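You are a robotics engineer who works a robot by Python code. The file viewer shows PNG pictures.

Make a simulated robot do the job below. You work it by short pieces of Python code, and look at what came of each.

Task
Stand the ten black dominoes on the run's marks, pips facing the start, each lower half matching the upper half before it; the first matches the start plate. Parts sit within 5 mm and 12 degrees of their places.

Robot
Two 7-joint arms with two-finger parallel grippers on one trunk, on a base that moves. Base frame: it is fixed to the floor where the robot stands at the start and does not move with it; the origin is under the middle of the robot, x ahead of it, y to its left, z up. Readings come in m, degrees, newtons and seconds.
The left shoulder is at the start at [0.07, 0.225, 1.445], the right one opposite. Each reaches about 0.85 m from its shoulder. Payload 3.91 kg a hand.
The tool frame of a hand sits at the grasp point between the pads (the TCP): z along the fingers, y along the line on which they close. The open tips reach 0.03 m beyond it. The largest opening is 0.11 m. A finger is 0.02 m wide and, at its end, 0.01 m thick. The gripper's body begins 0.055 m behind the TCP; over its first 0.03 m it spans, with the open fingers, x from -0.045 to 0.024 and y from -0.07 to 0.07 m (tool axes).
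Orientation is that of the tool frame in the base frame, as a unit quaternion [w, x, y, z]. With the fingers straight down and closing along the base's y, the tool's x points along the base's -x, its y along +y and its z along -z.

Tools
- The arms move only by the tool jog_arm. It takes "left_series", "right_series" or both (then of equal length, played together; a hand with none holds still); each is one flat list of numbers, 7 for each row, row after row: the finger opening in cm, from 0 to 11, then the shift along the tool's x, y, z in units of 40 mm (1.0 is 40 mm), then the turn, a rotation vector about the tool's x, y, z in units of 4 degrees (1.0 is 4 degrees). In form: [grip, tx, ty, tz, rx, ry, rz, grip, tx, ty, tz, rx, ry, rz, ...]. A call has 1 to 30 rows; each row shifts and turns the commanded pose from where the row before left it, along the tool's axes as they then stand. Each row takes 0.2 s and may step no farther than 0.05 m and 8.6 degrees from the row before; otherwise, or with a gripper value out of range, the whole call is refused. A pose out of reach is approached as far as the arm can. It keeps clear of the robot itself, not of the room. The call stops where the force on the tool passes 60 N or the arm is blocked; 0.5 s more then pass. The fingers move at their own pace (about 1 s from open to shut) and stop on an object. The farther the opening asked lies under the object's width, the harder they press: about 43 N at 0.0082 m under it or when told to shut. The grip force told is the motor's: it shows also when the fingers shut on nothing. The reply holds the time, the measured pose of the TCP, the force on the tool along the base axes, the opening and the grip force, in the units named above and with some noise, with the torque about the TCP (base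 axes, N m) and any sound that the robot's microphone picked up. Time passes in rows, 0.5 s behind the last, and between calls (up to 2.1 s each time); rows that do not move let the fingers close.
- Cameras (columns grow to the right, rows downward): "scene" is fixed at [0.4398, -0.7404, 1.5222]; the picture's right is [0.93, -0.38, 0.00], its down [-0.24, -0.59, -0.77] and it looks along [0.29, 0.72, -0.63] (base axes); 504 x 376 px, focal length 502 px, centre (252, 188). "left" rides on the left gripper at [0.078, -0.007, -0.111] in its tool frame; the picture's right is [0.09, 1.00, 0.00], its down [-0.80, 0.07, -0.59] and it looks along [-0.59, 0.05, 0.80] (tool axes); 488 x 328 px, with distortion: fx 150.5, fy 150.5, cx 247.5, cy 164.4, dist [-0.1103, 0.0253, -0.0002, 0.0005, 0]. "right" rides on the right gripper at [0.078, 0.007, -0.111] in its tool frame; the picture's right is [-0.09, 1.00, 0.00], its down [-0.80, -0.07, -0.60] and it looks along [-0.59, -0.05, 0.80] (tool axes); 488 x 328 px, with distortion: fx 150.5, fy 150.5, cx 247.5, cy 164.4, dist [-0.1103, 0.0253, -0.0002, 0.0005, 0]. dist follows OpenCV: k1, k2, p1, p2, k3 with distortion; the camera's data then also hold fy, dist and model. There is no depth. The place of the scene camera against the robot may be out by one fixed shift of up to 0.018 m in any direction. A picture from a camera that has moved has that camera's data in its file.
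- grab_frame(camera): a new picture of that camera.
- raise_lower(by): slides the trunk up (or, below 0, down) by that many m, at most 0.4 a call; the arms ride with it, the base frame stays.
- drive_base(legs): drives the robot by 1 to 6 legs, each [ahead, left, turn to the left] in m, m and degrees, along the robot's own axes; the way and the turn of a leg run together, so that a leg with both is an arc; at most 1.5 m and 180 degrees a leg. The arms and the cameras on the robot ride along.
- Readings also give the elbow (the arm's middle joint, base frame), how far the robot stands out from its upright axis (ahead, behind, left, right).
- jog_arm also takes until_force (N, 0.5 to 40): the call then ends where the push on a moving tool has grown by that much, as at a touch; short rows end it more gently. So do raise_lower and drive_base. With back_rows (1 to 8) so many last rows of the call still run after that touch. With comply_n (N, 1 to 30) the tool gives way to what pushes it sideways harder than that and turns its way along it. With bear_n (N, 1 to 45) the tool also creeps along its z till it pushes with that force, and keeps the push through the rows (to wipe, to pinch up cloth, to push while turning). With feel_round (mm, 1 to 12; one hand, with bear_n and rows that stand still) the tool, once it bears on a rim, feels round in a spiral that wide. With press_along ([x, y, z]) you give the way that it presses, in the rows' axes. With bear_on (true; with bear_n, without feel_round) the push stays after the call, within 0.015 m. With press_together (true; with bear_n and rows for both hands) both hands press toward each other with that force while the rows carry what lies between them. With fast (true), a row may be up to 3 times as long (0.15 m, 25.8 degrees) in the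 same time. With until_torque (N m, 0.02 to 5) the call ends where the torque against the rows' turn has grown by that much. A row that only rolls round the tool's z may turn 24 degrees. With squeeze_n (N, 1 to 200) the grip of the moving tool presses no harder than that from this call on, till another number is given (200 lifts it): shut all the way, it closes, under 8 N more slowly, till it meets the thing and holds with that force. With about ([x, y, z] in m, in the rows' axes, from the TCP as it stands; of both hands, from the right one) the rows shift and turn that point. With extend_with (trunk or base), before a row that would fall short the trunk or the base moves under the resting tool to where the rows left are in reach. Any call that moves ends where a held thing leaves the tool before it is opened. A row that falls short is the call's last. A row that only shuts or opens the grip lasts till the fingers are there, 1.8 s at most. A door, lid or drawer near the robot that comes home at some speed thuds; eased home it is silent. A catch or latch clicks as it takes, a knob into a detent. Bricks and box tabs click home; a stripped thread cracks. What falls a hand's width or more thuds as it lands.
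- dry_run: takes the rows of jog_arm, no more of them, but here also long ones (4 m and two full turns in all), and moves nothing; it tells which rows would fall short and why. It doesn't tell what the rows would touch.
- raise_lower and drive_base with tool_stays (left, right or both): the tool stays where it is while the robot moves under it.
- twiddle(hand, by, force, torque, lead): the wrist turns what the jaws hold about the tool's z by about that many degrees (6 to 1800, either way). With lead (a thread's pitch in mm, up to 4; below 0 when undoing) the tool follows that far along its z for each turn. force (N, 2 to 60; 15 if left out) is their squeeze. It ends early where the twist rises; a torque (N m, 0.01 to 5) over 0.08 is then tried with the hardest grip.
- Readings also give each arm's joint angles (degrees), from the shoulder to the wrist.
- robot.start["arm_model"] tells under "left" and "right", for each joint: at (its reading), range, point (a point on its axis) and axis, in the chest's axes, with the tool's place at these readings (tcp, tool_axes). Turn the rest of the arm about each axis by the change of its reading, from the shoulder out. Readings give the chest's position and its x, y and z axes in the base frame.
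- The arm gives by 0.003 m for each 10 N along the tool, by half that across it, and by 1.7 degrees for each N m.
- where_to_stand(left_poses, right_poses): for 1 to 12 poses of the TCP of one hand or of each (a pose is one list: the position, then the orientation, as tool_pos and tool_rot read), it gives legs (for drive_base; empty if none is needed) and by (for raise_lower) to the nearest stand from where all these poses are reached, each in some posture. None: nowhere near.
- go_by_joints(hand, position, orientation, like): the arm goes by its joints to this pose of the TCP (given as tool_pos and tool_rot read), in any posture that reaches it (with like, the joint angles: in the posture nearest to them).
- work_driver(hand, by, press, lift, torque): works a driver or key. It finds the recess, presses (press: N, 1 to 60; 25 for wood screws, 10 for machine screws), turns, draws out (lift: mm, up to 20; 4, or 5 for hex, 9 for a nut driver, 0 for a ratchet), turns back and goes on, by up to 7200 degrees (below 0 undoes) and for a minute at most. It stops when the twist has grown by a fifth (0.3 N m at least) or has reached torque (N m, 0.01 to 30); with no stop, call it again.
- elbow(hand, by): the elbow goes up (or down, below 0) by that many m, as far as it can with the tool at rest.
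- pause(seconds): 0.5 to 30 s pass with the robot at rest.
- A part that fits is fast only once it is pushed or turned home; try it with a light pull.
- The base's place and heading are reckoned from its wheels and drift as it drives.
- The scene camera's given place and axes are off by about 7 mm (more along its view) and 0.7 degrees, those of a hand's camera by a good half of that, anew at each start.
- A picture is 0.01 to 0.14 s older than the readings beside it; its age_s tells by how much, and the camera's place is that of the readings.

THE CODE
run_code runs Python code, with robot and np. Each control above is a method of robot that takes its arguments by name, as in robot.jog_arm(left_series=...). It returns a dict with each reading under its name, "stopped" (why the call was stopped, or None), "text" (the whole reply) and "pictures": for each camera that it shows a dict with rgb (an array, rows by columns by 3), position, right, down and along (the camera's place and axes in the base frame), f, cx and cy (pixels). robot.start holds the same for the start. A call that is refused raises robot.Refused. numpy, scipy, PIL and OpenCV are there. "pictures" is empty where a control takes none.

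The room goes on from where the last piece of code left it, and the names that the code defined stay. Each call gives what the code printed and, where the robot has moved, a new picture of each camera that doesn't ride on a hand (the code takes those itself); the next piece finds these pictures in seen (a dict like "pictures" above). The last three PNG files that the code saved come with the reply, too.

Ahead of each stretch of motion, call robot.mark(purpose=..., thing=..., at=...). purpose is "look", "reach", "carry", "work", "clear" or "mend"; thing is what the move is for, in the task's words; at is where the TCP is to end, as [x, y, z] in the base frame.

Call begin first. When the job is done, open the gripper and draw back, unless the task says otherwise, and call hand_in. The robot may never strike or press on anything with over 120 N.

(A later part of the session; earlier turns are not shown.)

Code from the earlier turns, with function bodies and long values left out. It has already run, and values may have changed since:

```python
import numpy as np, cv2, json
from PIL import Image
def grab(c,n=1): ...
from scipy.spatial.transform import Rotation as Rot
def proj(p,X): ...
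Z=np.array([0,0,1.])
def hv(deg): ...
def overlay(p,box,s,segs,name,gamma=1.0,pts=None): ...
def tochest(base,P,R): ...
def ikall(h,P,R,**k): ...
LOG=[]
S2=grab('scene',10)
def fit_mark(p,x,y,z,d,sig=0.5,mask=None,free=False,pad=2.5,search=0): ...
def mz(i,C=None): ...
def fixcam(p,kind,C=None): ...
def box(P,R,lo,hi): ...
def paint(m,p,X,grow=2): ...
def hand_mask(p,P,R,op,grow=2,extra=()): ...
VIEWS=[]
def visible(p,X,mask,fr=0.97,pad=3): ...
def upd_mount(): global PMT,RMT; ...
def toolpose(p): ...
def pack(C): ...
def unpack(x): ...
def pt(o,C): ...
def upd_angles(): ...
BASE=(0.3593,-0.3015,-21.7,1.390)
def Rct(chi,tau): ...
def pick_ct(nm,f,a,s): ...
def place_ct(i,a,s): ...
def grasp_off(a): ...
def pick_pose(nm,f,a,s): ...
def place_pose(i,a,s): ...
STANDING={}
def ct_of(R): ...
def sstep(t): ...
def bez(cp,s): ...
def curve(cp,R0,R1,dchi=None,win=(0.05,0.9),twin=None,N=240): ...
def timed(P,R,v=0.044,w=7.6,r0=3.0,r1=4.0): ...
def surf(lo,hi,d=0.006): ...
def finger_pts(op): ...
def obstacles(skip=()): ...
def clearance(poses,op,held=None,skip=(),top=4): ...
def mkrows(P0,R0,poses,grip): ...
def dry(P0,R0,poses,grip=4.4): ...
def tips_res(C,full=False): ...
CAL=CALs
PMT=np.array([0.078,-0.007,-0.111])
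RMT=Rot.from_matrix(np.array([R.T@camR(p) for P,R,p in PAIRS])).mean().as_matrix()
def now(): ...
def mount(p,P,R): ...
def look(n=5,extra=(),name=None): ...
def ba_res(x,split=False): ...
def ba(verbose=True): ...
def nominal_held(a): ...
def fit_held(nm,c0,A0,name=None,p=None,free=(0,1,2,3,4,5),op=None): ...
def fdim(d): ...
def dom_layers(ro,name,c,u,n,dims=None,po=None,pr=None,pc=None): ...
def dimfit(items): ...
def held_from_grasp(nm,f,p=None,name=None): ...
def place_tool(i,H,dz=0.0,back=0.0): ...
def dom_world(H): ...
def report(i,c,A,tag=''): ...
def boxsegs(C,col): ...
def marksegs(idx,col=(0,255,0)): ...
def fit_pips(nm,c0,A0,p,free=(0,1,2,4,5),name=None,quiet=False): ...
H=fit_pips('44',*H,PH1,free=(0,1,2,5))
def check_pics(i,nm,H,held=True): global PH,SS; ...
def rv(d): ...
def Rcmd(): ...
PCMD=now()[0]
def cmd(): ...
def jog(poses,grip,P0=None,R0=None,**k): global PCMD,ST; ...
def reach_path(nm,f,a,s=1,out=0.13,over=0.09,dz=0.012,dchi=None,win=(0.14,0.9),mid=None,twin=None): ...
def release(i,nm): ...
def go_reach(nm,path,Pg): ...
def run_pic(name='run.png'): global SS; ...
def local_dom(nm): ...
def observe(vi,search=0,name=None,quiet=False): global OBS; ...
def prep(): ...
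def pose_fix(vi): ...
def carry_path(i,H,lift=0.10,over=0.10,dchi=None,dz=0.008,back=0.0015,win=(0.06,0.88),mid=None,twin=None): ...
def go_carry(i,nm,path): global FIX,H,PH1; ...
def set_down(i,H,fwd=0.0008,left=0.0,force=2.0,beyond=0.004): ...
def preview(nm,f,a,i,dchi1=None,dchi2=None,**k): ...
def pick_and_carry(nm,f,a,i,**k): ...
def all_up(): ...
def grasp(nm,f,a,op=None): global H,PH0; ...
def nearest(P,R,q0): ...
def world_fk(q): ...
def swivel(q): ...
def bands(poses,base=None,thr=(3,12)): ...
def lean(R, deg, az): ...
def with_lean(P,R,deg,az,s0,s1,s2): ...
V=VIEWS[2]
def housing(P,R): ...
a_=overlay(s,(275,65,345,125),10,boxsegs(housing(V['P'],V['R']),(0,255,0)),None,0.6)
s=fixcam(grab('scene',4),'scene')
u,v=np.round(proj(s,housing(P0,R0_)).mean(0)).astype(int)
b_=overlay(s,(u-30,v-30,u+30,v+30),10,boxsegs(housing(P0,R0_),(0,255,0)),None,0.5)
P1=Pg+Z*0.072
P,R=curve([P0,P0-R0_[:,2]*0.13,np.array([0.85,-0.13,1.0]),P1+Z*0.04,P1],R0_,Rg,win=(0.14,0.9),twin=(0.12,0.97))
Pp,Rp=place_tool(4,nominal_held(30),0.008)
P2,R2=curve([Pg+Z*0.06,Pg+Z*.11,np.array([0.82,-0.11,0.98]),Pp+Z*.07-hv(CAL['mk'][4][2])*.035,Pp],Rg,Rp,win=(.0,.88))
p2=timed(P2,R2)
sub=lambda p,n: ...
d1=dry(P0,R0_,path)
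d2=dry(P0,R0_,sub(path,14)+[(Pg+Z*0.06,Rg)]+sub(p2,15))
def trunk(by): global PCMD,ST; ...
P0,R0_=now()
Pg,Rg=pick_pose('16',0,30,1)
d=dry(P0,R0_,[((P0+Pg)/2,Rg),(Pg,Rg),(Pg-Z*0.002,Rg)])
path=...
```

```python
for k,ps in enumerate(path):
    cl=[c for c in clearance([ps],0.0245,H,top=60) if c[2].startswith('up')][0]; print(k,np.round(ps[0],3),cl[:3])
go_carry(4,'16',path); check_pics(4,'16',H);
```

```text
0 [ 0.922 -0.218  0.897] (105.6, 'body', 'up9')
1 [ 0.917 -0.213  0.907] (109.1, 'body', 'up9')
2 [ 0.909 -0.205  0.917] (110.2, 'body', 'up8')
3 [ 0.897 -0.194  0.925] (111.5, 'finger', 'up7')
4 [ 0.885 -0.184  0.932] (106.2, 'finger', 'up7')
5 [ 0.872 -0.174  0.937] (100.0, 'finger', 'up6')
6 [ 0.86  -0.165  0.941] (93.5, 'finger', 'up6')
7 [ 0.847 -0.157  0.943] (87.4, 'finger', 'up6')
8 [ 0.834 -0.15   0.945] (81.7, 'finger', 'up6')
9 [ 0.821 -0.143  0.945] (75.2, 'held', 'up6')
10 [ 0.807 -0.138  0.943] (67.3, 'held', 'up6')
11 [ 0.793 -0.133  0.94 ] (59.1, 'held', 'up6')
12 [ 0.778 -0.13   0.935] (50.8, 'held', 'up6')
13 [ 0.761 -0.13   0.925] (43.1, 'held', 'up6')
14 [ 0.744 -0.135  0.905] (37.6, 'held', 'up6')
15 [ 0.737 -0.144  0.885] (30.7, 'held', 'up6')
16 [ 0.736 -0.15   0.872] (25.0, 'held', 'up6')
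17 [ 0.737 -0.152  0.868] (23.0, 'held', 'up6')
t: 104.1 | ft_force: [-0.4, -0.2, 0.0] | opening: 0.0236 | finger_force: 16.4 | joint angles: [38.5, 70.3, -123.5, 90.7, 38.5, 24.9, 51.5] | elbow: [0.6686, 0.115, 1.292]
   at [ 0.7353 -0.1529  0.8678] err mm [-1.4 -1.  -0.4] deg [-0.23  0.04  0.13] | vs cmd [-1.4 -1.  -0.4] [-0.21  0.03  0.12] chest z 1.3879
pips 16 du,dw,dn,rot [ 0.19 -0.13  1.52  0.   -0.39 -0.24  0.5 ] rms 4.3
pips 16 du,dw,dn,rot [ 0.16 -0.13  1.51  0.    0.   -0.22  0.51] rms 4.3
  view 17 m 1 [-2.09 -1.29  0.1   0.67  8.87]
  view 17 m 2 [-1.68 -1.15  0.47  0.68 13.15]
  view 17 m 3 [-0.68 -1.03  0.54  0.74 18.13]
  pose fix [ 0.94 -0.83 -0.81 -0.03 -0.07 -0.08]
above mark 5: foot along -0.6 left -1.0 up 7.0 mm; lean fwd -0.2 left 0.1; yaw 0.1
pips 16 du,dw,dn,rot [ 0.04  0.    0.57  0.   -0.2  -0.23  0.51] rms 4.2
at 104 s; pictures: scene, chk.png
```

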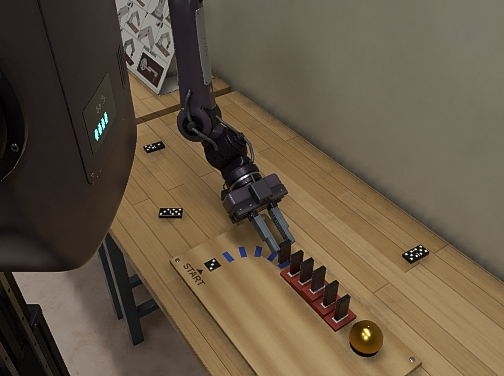

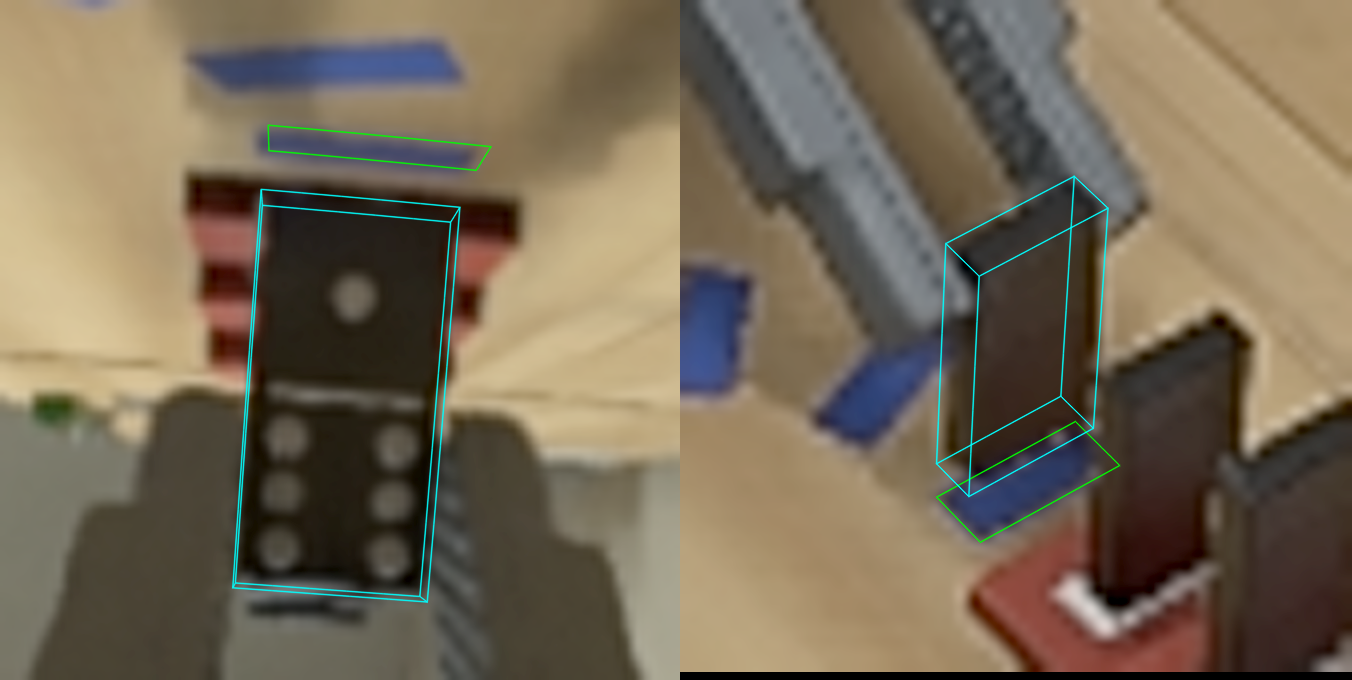

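```python
set_down(4,H,fwd=0.001); check_pics(4,'16',H)
STANDING[4]='16'; APEX=0.0145
path,Pg,ok=preview('11',0,45,3,over=0.12)
```

```text
t: 106.4 | ft_force: [-0.3, 0.8, -0.5] | opening: 0.0236 | finger_force: 16.0 | joint angles: [38.0, 69.2, -123.2, 89.2, 38.4, 25.0, 51.6] | elbow: [0.6688, 0.1126, 1.2883] | stopped in row 9 (left hand): the force on the tool changed by as much as was asked; the commanded pose now lies on the row's line, as far along as the tool got
   at [ 0.7378 -0.1528  0.8611] err mm [1.1 1.6 3.8] deg [ 0.32  0.11 -0.36] | vs cmd [0.2 0.9 0. ] [ 0.11  0.13 -0.23] chest z 1.3879
down (reading): mark 5: foot along -1.6 left 0.5 up 0.9 mm; lean fwd 0.3 left 0.0; yaw -0.4
pips 16 du,dw,dn,rot [ 0.12  0.02  0.49  0.   -1.46 -0.32  0.51] rms 4.3
rows 22 [(10.4, 'finger', 'up5', '0/80'), (13.5, 'finger', '11', '79/80'), (16.3, 'finger', 'table', '79/80'), (24.9, 'finger', 'up6', '0/80'), (25.4, 'finger', 'board', '0/80')]
11 45 reach: every row is in reach 
   with carry: every row is in reach
at 106 s; pictures: scene, chk.png
```

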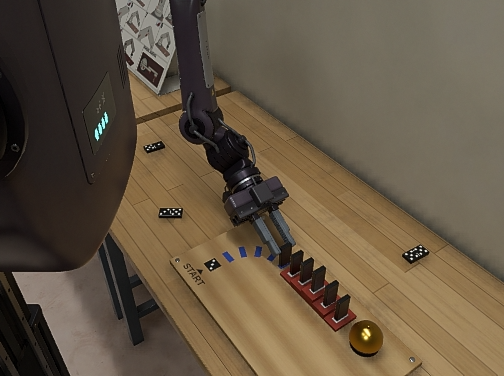

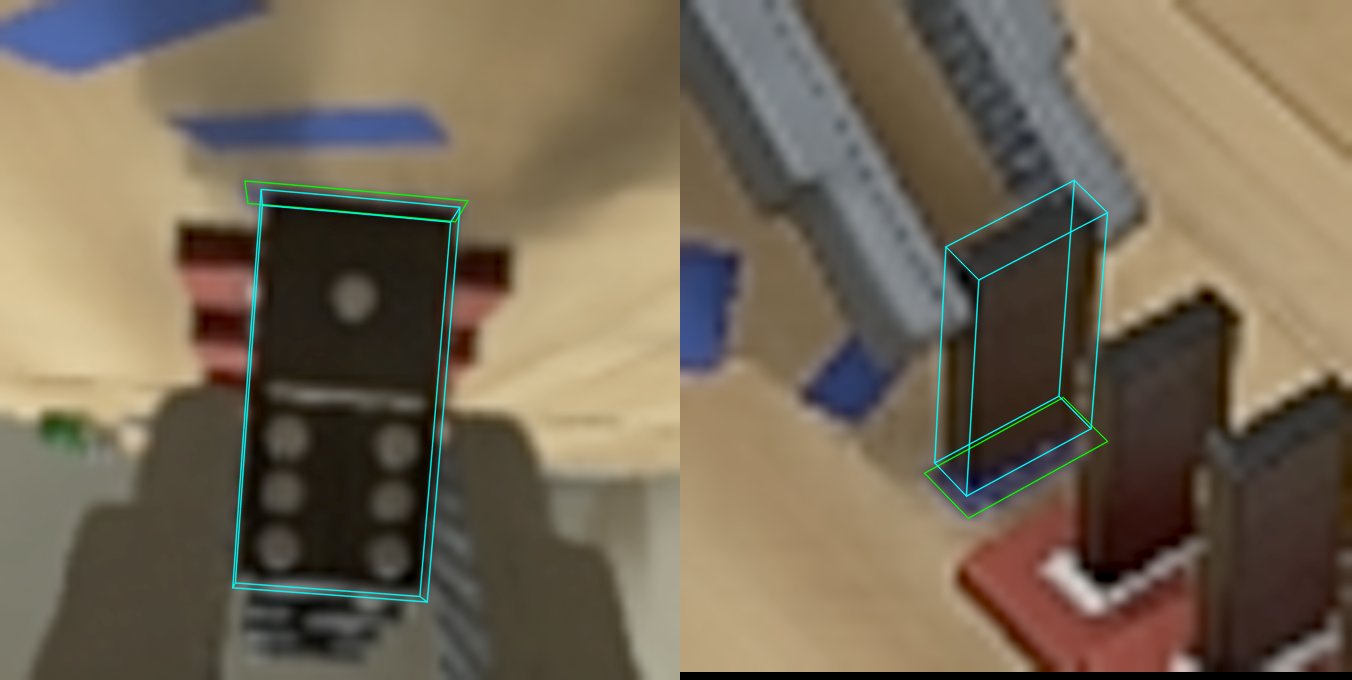

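```python
release(4,'16'); path=reach_path('11',0,45,over=0.12); r=go_reach('11',path,Pg); run_pic()
if r['stopped'] is None and 'sound' not in r['text'] and all_up(): pick_and_carry('11',0,45,3)
```

```text
t: 107.1 | ft_force: [0.0, -0.2, 0.5] | mean force: [0.12, -0.18, 0.05] | opening: 0.0436 | finger_force: 0.0 | joint angles: [37.7, 69.0, -123.1, 89.0, 38.9, 25.1, 51.5] | elbow: [0.6678, 0.1115, 1.2886]
   at [ 0.7375 -0.1528  0.8614] err mm [-0.3  0.   0.3] deg [-0.28 -0.51 -0.  ] | vs cmd [-0.2  0.6  0.3] [-0.15 -0.36 -0.19] chest z 1.3879
rows 22 [(10.4, 'finger', 'up5', '0/80'), (13.5, 'finger', '11', '79/80'), (16.3, 'finger', 'table', '79/80'), (25.1, 'finger', 'up6', '0/80'), (25.5, 'finger', 'board', '0/80')]
t: 111.9 | ft_force: [0.5, -0.1, -0.1] | opening: 0.0436 | finger_force: 0.0 | joint angles: [23.8, 77.3, -107.6, 88.2, -51.6, -22.9, 81.0] | elbow: [0.6394, 0.1382, 1.3123]
   at [0.5169 0.219  0.839 ] err mm [-0.8  2.1 -2.3] deg [-0.1  -0.11 -0.07] | vs cmd [-0.8  2.1 -2.3] [-0.1  -0.09 -0.07] chest z 1.3888
  view 18 51 [-0.43  0.83  0.09  0.58  7.18]
  view 18 11 [-0.08  0.81  0.33  0.75 22.84]
tops [30, 18, 27, 26, 19, 25]
local 11 [-0.08  0.81  0.33 22.84]
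t: 114.9 | ft_force: [-0.8, 0.4, 2.0] | opening: 0.0233 | finger_force: 15.8 | joint angles: [23.2, 74.9, -107.3, 85.5, -51.9, -22.0, 81.6] | elbow: [0.6411, 0.1365, 1.2989]
   at [0.5193 0.2152 0.8288] err mm [ 1.6 -2.6 -0.5] deg [0.23 0.09 0.31] | vs cmd [ 1.1 -1.2 -1.9] [ 0.13 -0.    0.2 ] chest z 1.3888
pips 11 du,dw,dn,rot [-1.67 -0.06  0.    0.    0.    0.04  0.38] rms 8.0
pips 11 du,dw,dn,rot [-1.82 -0.04 -0.42  0.    0.    0.03  0.38] rms 8.0
rows 19 [(10.5, 'held', 'board', '76/77'), (11.9, 'held', 'table', '0/77'), (12.9, 'finger', 'table', '0/77')] [(19.7, 'held', 'up5', '76/77'), (20.6, 'finger', 'up5', '76/77')] [(57.9, 'body', 'table', '0/77')]
every row is in reach
t: 119.0 | ft_force: [-0.4, 0.8, -0.3] | opening: 0.0233 | finger_force: 16.1 | joint angles: [34.3, 78.0, -120.6, 108.6, 35.6, -4.7, 53.7] | elbow: [0.6465, 0.1376, 1.321]
   at [ 0.716  -0.1323  0.8751] err mm [ 0.4 -0.9  0.6] deg [-0.08  0.17  0.05] | vs cmd [ 0.4 -0.9  0.6] [-0.04  0.16  0.04] chest z 1.3912
pips 11 du,dw,dn,rot [-0.13  0.07 -0.62  0.    0.43  0.17  0.57] rms 2.9
pips 11 du,dw,dn,rot [-0.01  0.06 -0.37  0.    0.    0.16  0.57] rms 2.9
  view 19 m 1 [ 0.14 -1.    0.36  0.72  8.99]
  view 19 m 2 [ 0.28 -0.95 -0.43  0.75 12.87]
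  view 19 m 3 [ 0.34 -1.14  1.69  0.9  10.06]
  view 19 m 4 [ 0.84 -0.74  0.17  0.95  8.85]
  pose fix [-0.07  0.36 -0.5   0.   -0.01 -0.07]
above mark 4: foot along -0.7 left -0.2 up 8.2 mm; lean fwd 0.0 left 0.2; yaw 0.1
pips 11 du,dw,dn,rot [-0.05  0.   -0.1   0.    0.2   0.16  0.58] rms 3.0
at 119 s; pictures: scene, run.png, left.png, chk.png
```

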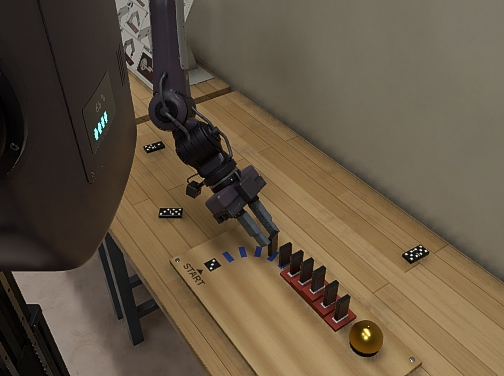

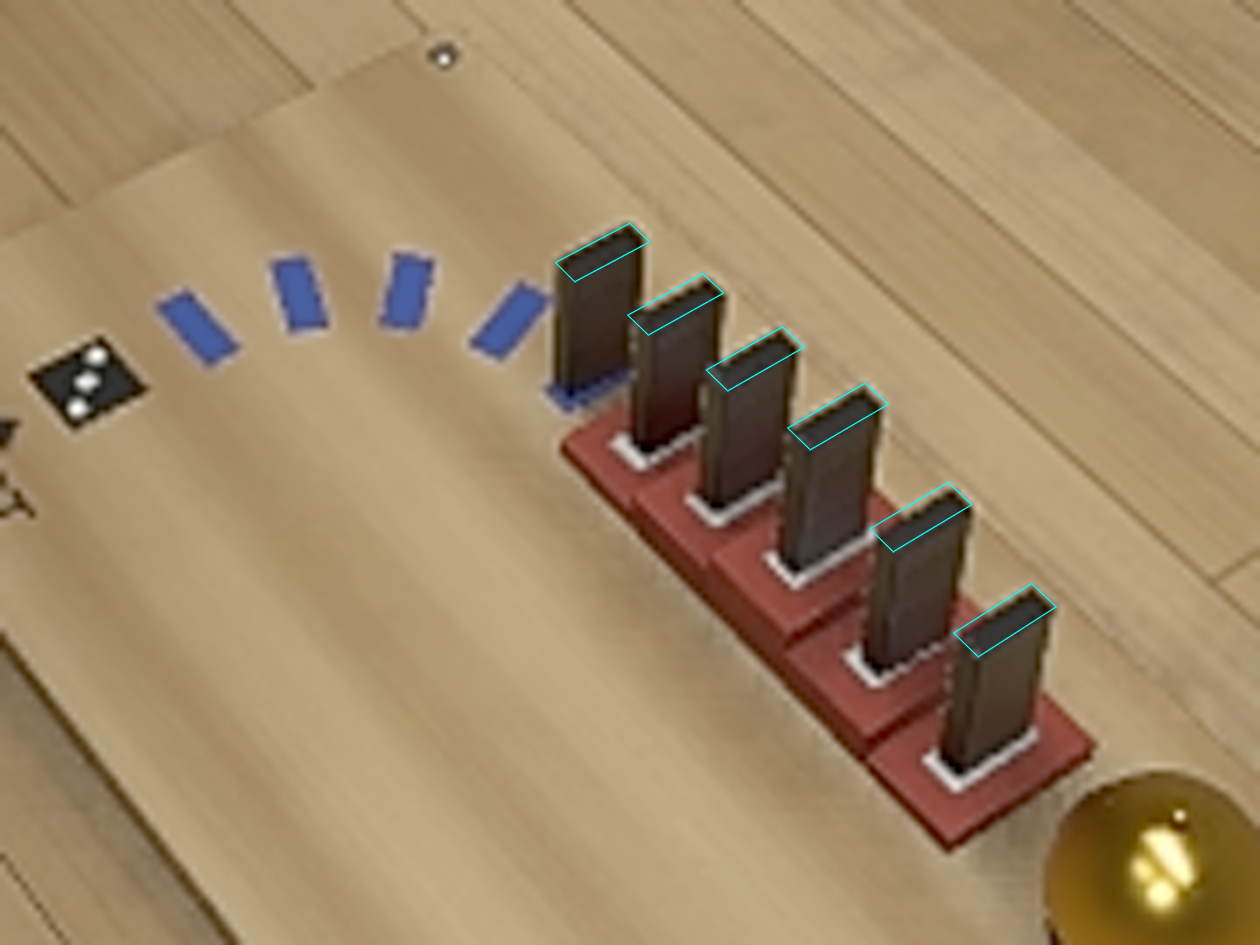

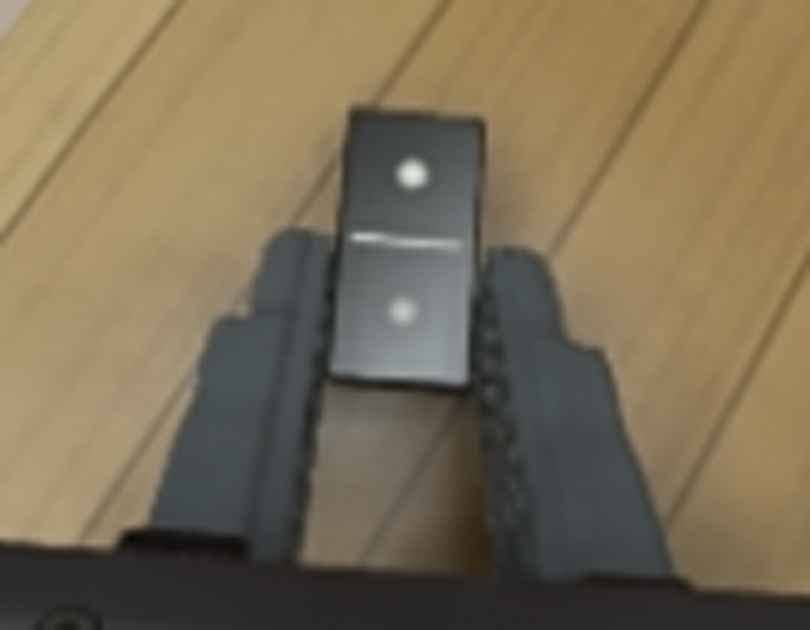

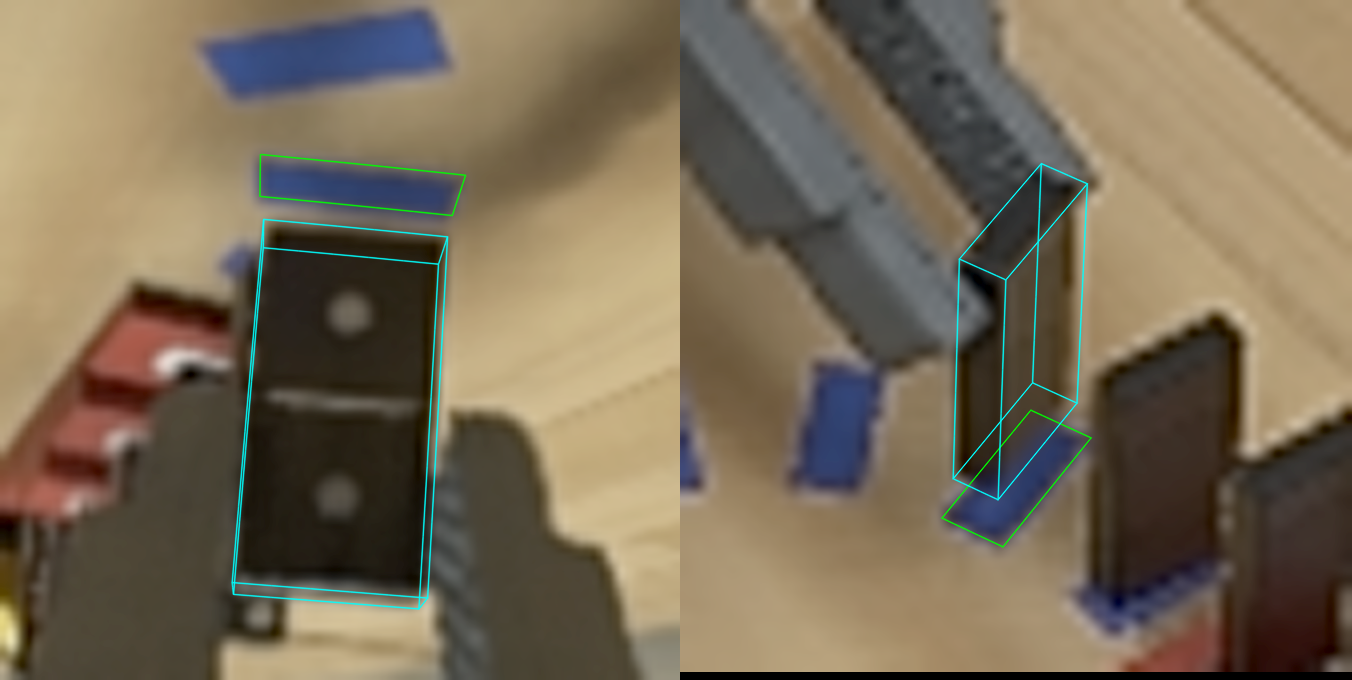

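```python
set_down(3,H,fwd=0.001); check_pics(3,'11',H)
STANDING[3]='11'; APEX=0.016
for a in (32,35,38,41):
    path,Pg,ok=preview('51',0,a,2)
```

```text
t: 121.2 | ft_force: [-0.8, -1.0, -0.1] | opening: 0.0233 | finger_force: 16.1 | joint angles: [33.4, 76.1, -120.4, 106.9, 36.8, -5.3, 53.6] | elbow: [0.6491, 0.1322, 1.3081] | stopped in row 9 (left hand): the force on the tool changed by as much as was asked; the commanded pose now lies on the row's line, as far along as the tool got
   at [ 0.7171 -0.1341  0.8671] err mm [ 0.1 -0.5  3.8] deg [ 0.19 -0.43 -0.01] | vs cmd [ 0.4 -1.1  0. ] [ 0.17 -0.25  0.  ] chest z 1.3912
down (reading): mark 4: foot along 1.9 left 0.1 up 0.7 mm; lean fwd -0.1 left -0.5; yaw -0.0
pips 11 du,dw,dn,rot [ 0.4  -0.03  0.8   0.   -1.63  0.1   0.62] rms 2.9
rows 21 [(10.6, 'finger', 'up4', '2/80'), (13.1, 'finger', '51', '79/80'), (15.7, 'finger', 'table', '79/80'), (18.7, 'finger', 'up5', '0/80'), (27.0, 'finger', 'board', '0/80')]
51 32 reach: every row is in reach 
   with carry: every row is in reach
rows 21 [(10.6, 'finger', 'up4', '2/80'), (13.1, 'finger', '51', '79/80'), (15.7, 'finger', 'table', '79/80'), (18.7, 'finger', 'up5', '0/80'), (27.0, 'finger', 'board', '0/80')]
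51 35 reach: every row is in reach 
   with carry: every row is in reach
rows 22 [(10.5, 'finger', 'up4', '2/80'), (13.1, 'finger', '51', '79/80'), (15.6, 'finger', 'table', '79/80'), (18.7, 'finger', 'up5', '0/80'), (27.0, 'finger', 'board', '0/80')]
51 38 reach: every row is in reach 
   with carry: every row is in reach
rows 22 [(10.5, 'finger', 'up4', '2/80'), (13.0, 'finger', '51', '79/80'), (15.6, 'finger', 'table', '79/80'), (18.7, 'finger', 'up5', '0/80'), (27.0, 'finger', 'board', '0/80')]
51 41 reach: every row is in reach 
   with carry: every row is in reach
at 121 s; pictures: scene, chk.png
```

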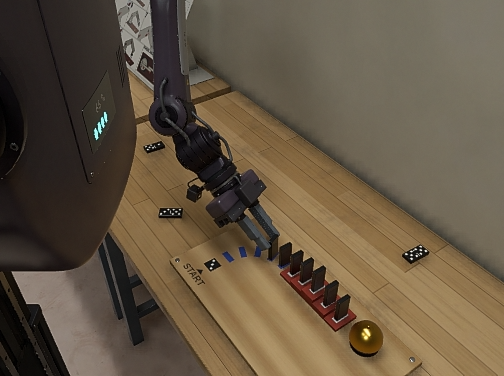

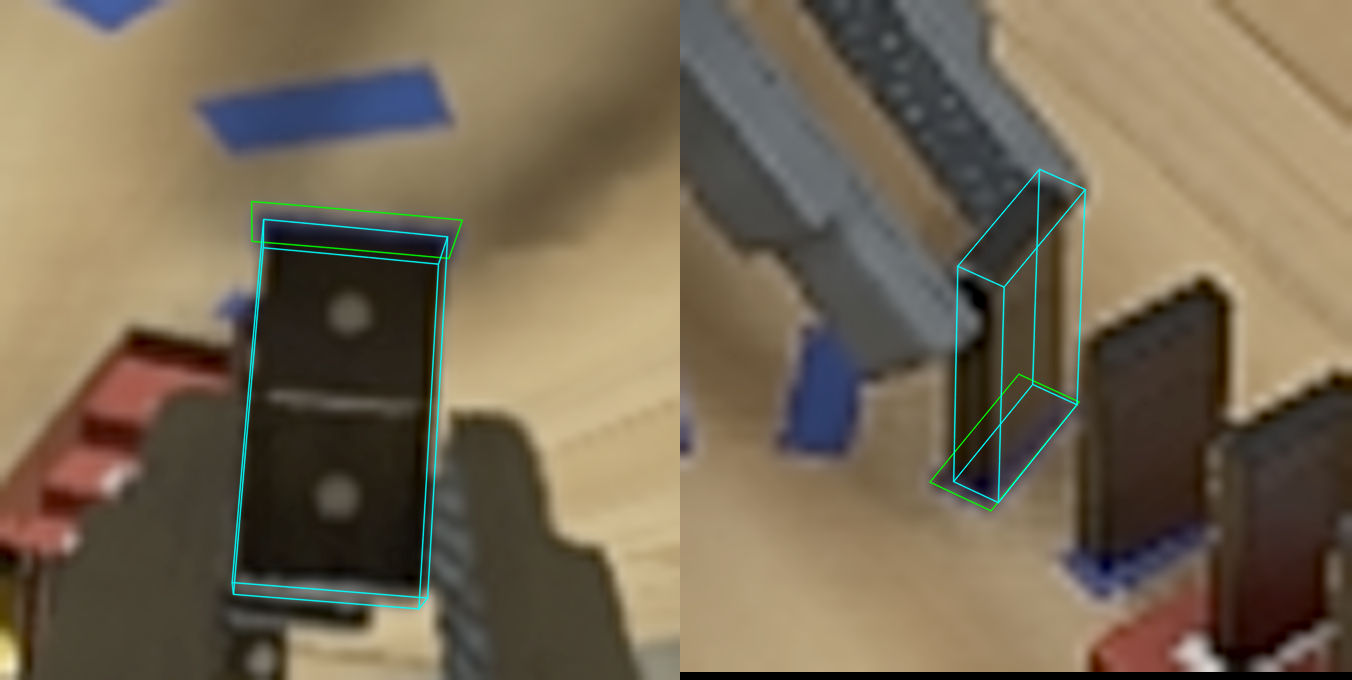

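```python
release(3,'11'); Pg,Rg=pick_pose('51',0,34,1); path=reach_path('51',0,34); d=dry(*cmd(),path); print(d)
if d.startswith('every'):
    r=go_reach('51',path,Pg); run_pic()
    if r['stopped'] is None and 'sound' not in r['text'] and all_up(): pick_and_carry('51',0,34,2)
```

```text
t: 121.9 | ft_force: [-1.4, 0.5, -0.6] | mean force: [-0.04, -0.19, -0.03] | opening: 0.0436 | finger_force: 0.0 | joint angles: [33.4, 76.1, -120.4, 106.7, 36.7, -5.2, 53.8] | elbow: [0.6491, 0.1322, 1.3081]
   at [ 0.7158 -0.1332  0.8651] err mm [-1.3  0.9 -2. ] deg [0. 0. 0.] | vs cmd [-1.1  0.2 -2. ] [ 0.16 -0.24 -0.  ] chest z 1.3912
rows 21 [(10.4, 'finger', 'up4', '0/80'), (13.1, 'finger', '51', '79/80'), (15.7, 'finger', 'table', '79/80'), (19.0, 'finger', 'up5', '0/80'), (26.3, 'finger', 'board', '0/80')]
every row is in reach
t: 126.6 | ft_force: [0.7, -0.2, 0.4] | opening: 0.0436 | finger_force: 0.1 | joint angles: [22.8, 64.4, -105.6, 27.7, -55.9, 47.1, 88.6] | elbow: [0.6515, 0.1079, 1.2531]
   at [0.6296 0.2972 0.843 ] err mm [ 1.3 -0.7 -0.4] deg [-0.3  -0.21 -0.04] | vs cmd [ 1.3 -0.7 -0.4] [-0.3  -0.19 -0.04] chest z 1.3879
  view 20 51 [-0.88 -0.56  0.21  0.15 24.07]
tops [20, 29, 19, 28, 26, 20, 26]
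local 51 [-0.88 -0.56  0.21 24.07]
t: 129.0 | ft_force: [0.7, 0.1, -0.9] | opening: 0.0236 | finger_force: 14.7 | joint angles: [21.5, 59.7, -110.2, 21.5, -52.8, 52.1, 91.2] | elbow: [0.6505, 0.0943, 1.2303]
   at [0.6276 0.2977 0.8303] err mm [ 0.1  0.3 -1.1] deg [ 0.19  0.56 -0.31] | vs cmd [ 1.  -0.2 -1.4] [-0.11  0.35 -0.3 ] chest z 1.3879
pips 51 du,dw,dn,rot [-0.19 -0.07  0.    0.    0.    0.57  0.54] rms 15.6
pips 51 du,dw,dn,rot [-0.27 -0.05 -0.39  0.    0.    0.57  0.53] rms 15.6
rows 20 [(10.5, 'held', 'board', '76/77'), (10.8, 'held', 'table', '0/77'), (11.7, 'finger', 'table', '0/77')] [(19.7, 'held', 'up4', '76/77'), (20.6, 'finger', 'up4', '76/77')] [(42.7, 'body', 'board', '76/77')]
every row is in reach
t: 133.5 | ft_force: [-0.5, 0.7, 0.6] | opening: 0.0236 | finger_force: 14.8 | joint angles: [9.6, 63.7, -112.4, 100.3, 71.3, -13.9, 54.8] | elbow: [0.6174, 0.1209, 1.2415]
   at [ 0.6852 -0.1181  0.8682] err mm [ 1.  -0.2 -0.6] deg [ 0.01 -0.43 -0.17] | vs cmd [ 1.  -0.2 -0.6] [ 0.02 -0.4  -0.15] chest z 1.3921
pips 51 du,dw,dn,rot [ 0.9  -0.09  3.11  0.   -4.5  -0.27  0.52] rms 3.8
pips 51 du,dw,dn,rot [ 0.23  0.03  0.58  0.    0.   -0.12  0.53] rms 3.6
  view 21 m 1 [-0.96  1.27  0.04  0.9  12.84]
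  view 21 m 2 [-1.52  0.67  1.23  0.92  6.26]
  pose fix [-0.48  0.25  1.    0.    0.03  0.06]
above mark 3: foot along -1.1 left 0.5 up 8.7 mm; lean fwd -0.4 left -0.2; yaw -0.2
pips 51 du,dw,dn,rot [ 0.72 -0.14  2.84  0.   -4.58 -0.27  0.52] rms 4.0
at 133 s; pictures: scene, run.png, left.png, chk.png
```

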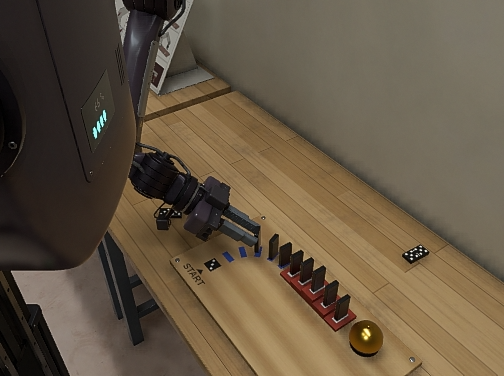

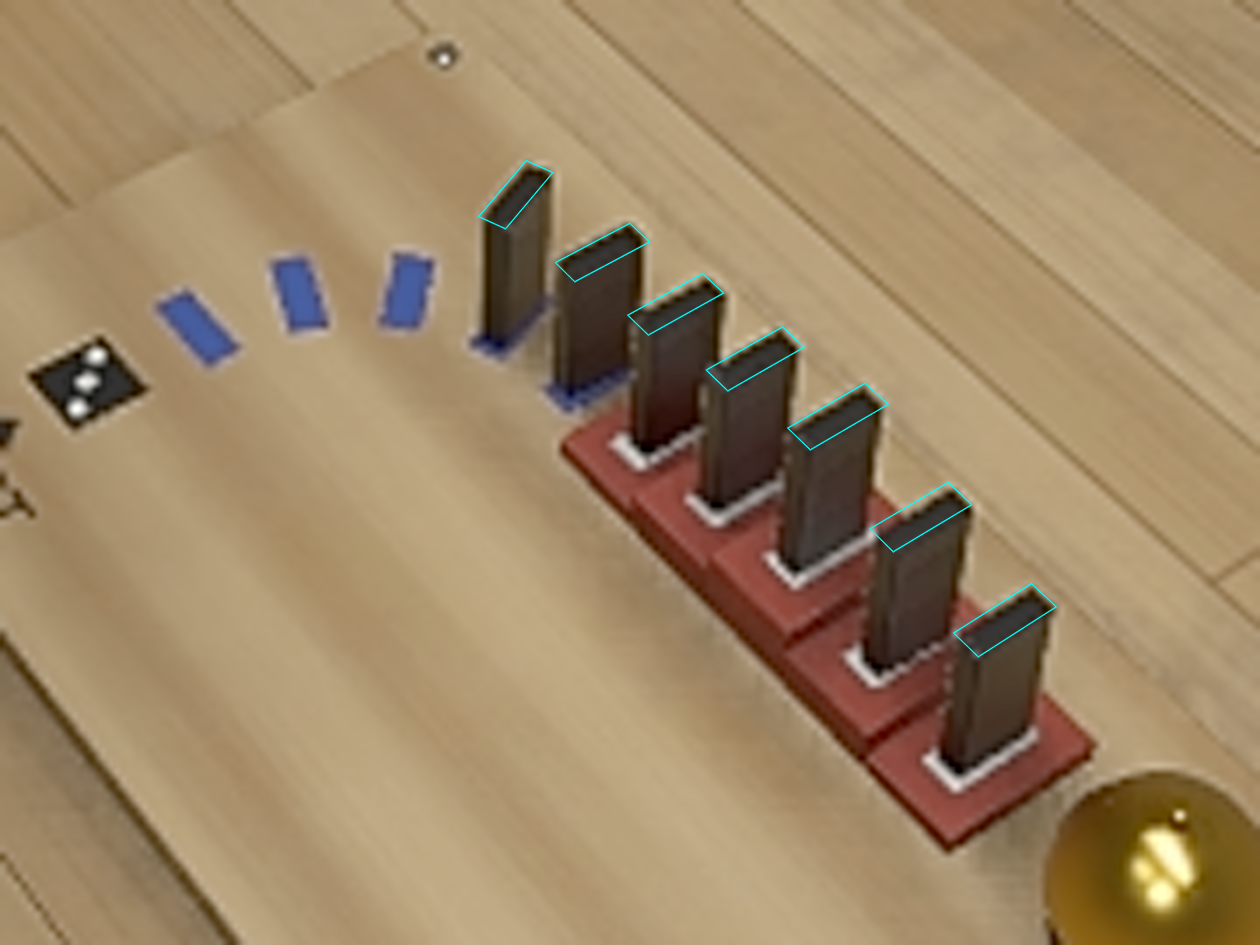

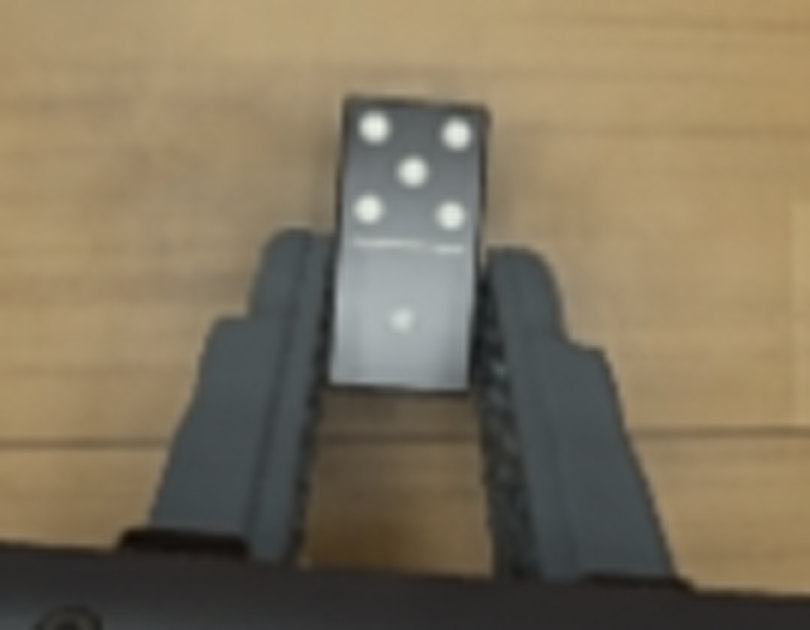

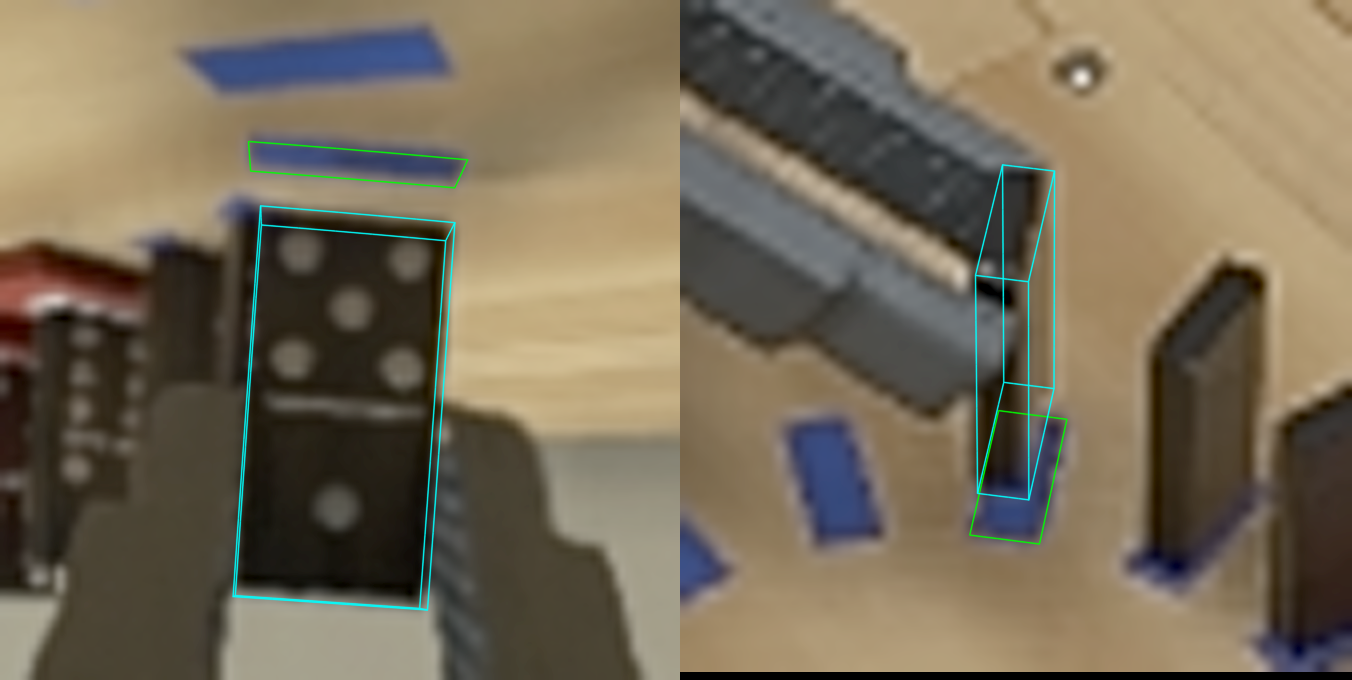

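```python
set_down(2,H,fwd=0.0009); check_pics(2,'51',H)
STANDING[2]='51'; APEX=0.015
def reach55(a):
    P0,R0=cmd(); Pg,Rg=pick_pose('55',1,a,1); P1=Pg+Z*0.012
    P,R=curve([P0,P0-R0[:,2]*0.11,np.array([0.66,-0.06,1.03]),np.array([0.90,-0.12,1.03]),P1+Z*0.10-Rg[:,2]*0.02,P1],R0,Rg,dchi=-138,win=(0.10,0.92),twin=(0.06,0.9))
    path=timed(P,R,r0=4,r1=4); cl=clearance(list(zip(P[::3],R[::3])),0.046,top=80); print('rows',len(path),cl[:4],[c for c in cl if c[1]=='body'][:3]); return path,Pg,Rg
def carry55(Pg,Rg,H):
    Pp,Rp=place_tool(1,H,0.008,0.0015); n=-hv(CAL['mk'][1][2])
    P,R=curve([Pg,Pg+Z*0.13,np.array([0.88,-0.12,1.03]),np.array([0.66,-0.06,1.03]),Pp+Z*0.08+n*0.04,Pp],Rg,Rp,dchi=161,win=(0.06,0.88))
    path=timed(P,R,r0=3.5,r1=4.5); cl=clearance(list(zip(P[9::3],R[9::3])),0.0245,H,skip=('55',),top=80); print('rows',len(path),cl[:4],[c for c in cl if c[1]=='body'][:3]); return path
for a in (40,45):
    path,Pg,Rg=reach55(a); p2=carry55(Pg,Rg,nominal_held(a))
    print(dry(*cmd(),path)); print(dry(*cmd(),sub(path,14)+[(Pg,Rg)]+sub(p2,15)))
```

```text
t: 135.8 | ft_force: [0.2, 0.5, 1.9] | opening: 0.0236 | finger_force: 14.7 | joint angles: [9.3, 62.7, -111.8, 98.8, 70.5, -14.5, 55.9] | elbow: [0.616, 0.1177, 1.2393] | stopped in row 9 (left hand): the force on the tool changed by as much as was asked; the commanded pose now lies on the row's line, as far along as the tool got
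   at [ 0.6853 -0.1189  0.8615] err mm [-1.7  0.7  5.5] deg [0.12 0.01 0.36] | vs cmd [-1.   0.5  0. ] [ 0.13 -0.35  0.21] chest z 1.3921
down (reading): mark 3: foot along -0.4 left 0.0 up 0.8 mm; lean fwd 0.1 left -0.1; yaw 0.4
pips 51 du,dw,dn,rot [ 0.81 -0.16  3.13  0.   -5.35 -0.31  0.54] rms 4.0
rows 30 [(10.4, 'finger', 'up3', '0/80'), (14.4, 'finger', '55', '79/80'), (17.8, 'finger', 'table', '79/80'), (19.1, 'finger', 'up4', '0/80')] [(33.3, 'body', 'board', '0/80'), (41.5, 'body', 'table', '0/80'), (72.4, 'body', 'up8', '79/80')]
rows 32 [(11.3, 'held', 'board', '76/77'), (19.9, 'held', 'up3', '76/77'), (20.7, 'finger', 'up3', '76/77'), (23.1, 'held', 'table', '76/77')] [(59.9, 'body', 'board', '76/77'), (68.4, 'body', 'table', '76/77'), (77.2, 'body', 'up8', '0/77')]
every row is in reach
every row is in reach
rows 30 [(10.4, 'finger', 'up3', '0/80'), (14.3, 'finger', '55', '79/80'), (17.7, 'finger', 'table', '79/80'), (19.1, 'finger', 'up4', '0/80')] [(33.3, 'body', 'board', '0/80'), (41.5, 'body', 'table', '0/80'), (55.8, 'body', 'up8', '79/80')]
rows 32 [(11.3, 'held', 'board', '76/77'), (19.9, 'held', 'up3', '76/77'), (20.7, 'finger', 'up3', '76/77'), (23.1, 'held', 'table', '76/77')] [(60.5, 'body', 'up8', '0/77'), (65.2, 'body', 'up9', '0/77'), (69.9, 'body', 'table', '0/77')]
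every row is in reach
every row is in reach
at 136 s; pictures: scene, chk.png
```

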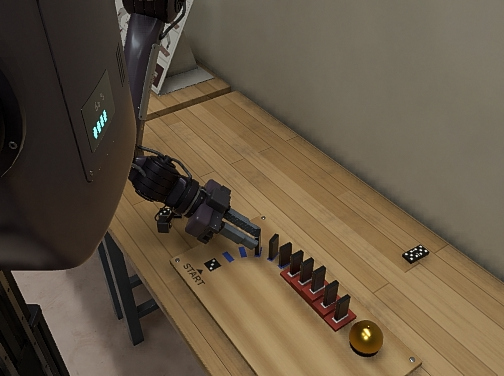

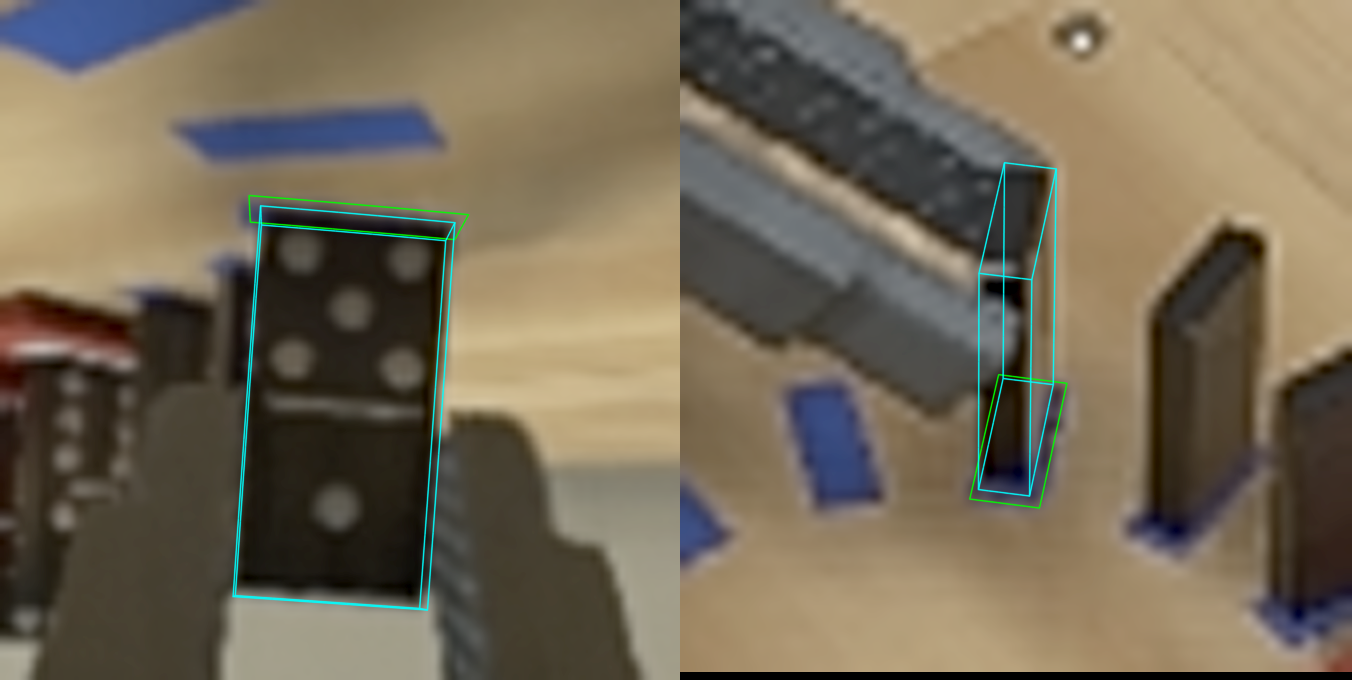

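```python
def curve_s(cp,R0,R1,win,N=240):
    s=np.linspace(0,1,N); P=bez(cp,s); w=sstep((s-win[0])/(win[1]-win[0])); w=0.5*w+0.5*np.clip((s-win[0])/(win[1]-win[0]),0,1)
    from scipy.ndimage import gaussian_filter1d
    w=gaussian_filter1d(w,4,mode='nearest'); w=(w-w[0])/(w[-1]-w[0])
    v=Rot.from_matrix(R0.T@R1).as_rotvec(); return P,np.array([R0@Rot.from_rotvec(v*k).as_matrix() for k in w])
def reach55(a):
    P0,R0=cmd(); Pg,Rg=pick_pose('55',1,a,1); P1=Pg+Z*0.012
    P,R=curve_s([P0,P0-R0[:,2]*0.11,np.array([0.66,-0.07,1.05]),np.array([0.90,-0.14,1.05]),P1+Z*0.12-Rg[:,2]*0.02,P1],R0,Rg,(0.13,0.88))
    path=timed(P,R,w=8.0,r0=4,r1=4); cl=clearance(list(zip(P[::3],R[::3])),0.046,top=80); print('rows',len(path),cl[:4],[c for c in cl if c[1]=='body'][:3],'camera side',R[120][:,0]); return path,Pg,Rg
def carry55(Pg,Rg,H):
    Pp,Rp=place_tool(1,H,0.008,0.0015); n=-hv(CAL['mk'][1][2])
    P,R=curve_s([Pg,Pg+Z*0.15,np.array([0.88,-0.14,1.05]),np.array([0.66,-0.08,1.05]),Pp+Z*0.09+n*0.045,Pp],Rg,Rp,(0.08,0.88))
    path=timed(P,R,w=8.0,r0=3.5,r1=4.5); cl=clearance(list(zip(P[9::3],R[9::3])),0.0245,H,skip=('55',),top=80); print('rows',len(path),cl[:4],[c for c in cl if c[1]=='body'][:3],'camera side',R[120][:,0]); return path
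path,Pg,Rg=reach55(40); p2=carry55(Pg,Rg,nominal_held(40))
print(dry(*cmd(),path)); print(dry(*cmd(),sub(path,14)+[(Pg,Rg)]+sub(p2,15)))
def profile(path,op,H=None):
    out=[]
    for ps in path:
        cl=[c for c in clearance([ps],op,H,top=90) if c[2].startswith('up')][0]
        q=ikall('left',*tochest(BASE,*ps)); w=world_fk(q)[3][:,2].min() if len(q) else np.nan
        out.append(f'{cl[0]:.0f}{cl[1][0]}/{w:.2f}')
    print(' '.join(out))
profile(path,0.046); profile(p2,0.0245,nominal_held(40))
```

```text
rows 27 [(10.4, 'finger', 'up3', '0/80'), (14.9, 'finger', '55', '79/80'), (18.6, 'finger', 'table', '79/80'), (19.1, 'finger', 'up4', '0/80')] [(33.3, 'body', 'board', '0/80'), (41.5, 'body', 'table', '0/80'), (73.0, 'body', 'up8', '79/80')] camera side [ 0.2506  0.9606 -0.1202]
rows 28 [(11.8, 'held', 'board', '76/77'), (20.1, 'held', 'up3', '76/77'), (21.0, 'finger', 'up3', '76/77'), (23.5, 'held', 'table', '76/77')] [(60.3, 'body', 'board', '76/77'), (68.9, 'body', 'table', '76/77'), (80.0, 'body', 'up8', '0/77')] camera side [-0.0299  0.9898 -0.139 ]
every row is in reach
every row is in reach
10f/1.00 15f/1.01 36f/1.03 56f/1.07 67f/1.10 74f/1.12 79f/1.13 83f/1.14 87f/1.15 92f/1.16 98f/1.16 103f/1.16 108f/1.16 112f/1.16 117f/1.15 123f/1.15 129f/1.15 137f/1.14 144f/1.13 143b/1.12 135b/1.11 124b/1.09 114b/1.06 99b/1.03 84b/1.01 73b/1.00 69b/1.00
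65b/0.99 78b/1.01 98b/1.03 111b/1.06 118b/1.08 125b/1.10 133b/1.11 133b/1.12 135b/1.13 135f/1.14 131f/1.14 127f/1.15 124f/1.15 122f/1.16 114h/1.16 106h/1.16 98h/1.16 92h/1.16 83h/1.15 76h/1.14 68h/1.13 60h/1.12 51h/1.10 41h/1.08 31h/1.05 26h/1.03 20h/1.01 18h/1.01
at 136 s; pictures: scene
```

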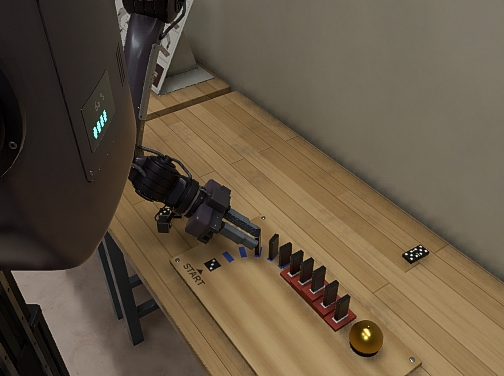

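```python
release(2,'51'); path,Pg,Rg=reach55(40); d=dry(*cmd(),path); print(d)
if d.startswith('every'):
    r=go_reach('55',path,Pg); run_pic(); all_up()
```

```text
t: 136.8 | ft_force: [0.1, -0.7, -0.2] | mean force: [0.08, 0.37, 1.03] | opening: 0.0437 | finger_force: 0.0 | joint angles: [9.2, 62.6, -111.7, 98.6, 70.6, -14.5, 55.9] | elbow: [0.6156, 0.1163, 1.2384]
   at [ 0.6856 -0.1194  0.8605] err mm [ 0.3 -0.5 -1. ] deg [0. 0. 0.] | vs cmd [-0.3 -0.1 -1. ] [ 0.12 -0.32  0.21] chest z 1.3921
rows 27 [(10.3, 'finger', 'up3', '0/80'), (14.9, 'finger', '55', '79/80'), (18.6, 'finger', 'table', '79/80'), (19.2, 'finger', 'up4', '0/80')] [(32.9, 'body', 'board', '0/80'), (41.1, 'body', 'table', '0/80'), (73.0, 'body', 'up8', '79/80')] camera side [ 0.2508  0.9606 -0.1201]
every row is in reach
t: 142.7 | ft_force: [0.9, 1.4, -0.8] | opening: 0.0437 | finger_force: 0.1 | joint angles: [48.9, 38.7, -95.7, 74.6, -18.2, -53.7, -48.9] | elbow: [0.7391, -0.0248, 1.228]
   at [ 0.9658 -0.2498  0.842 ] err mm [ 0.5 -0.8 -0.4] deg [ 0.01  0.11 -0.13] | vs cmd [ 0.5 -0.8 -0.4] [ 0.    0.12 -0.13] chest z 1.3911
  view 22 55 [ 0.62  0.06 -0.17  0.61 12.88]
tops [24, 18, 27, 19, 26, 23, 18, 24]
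at 143 s; pictures: scene, left.png, run.png
```

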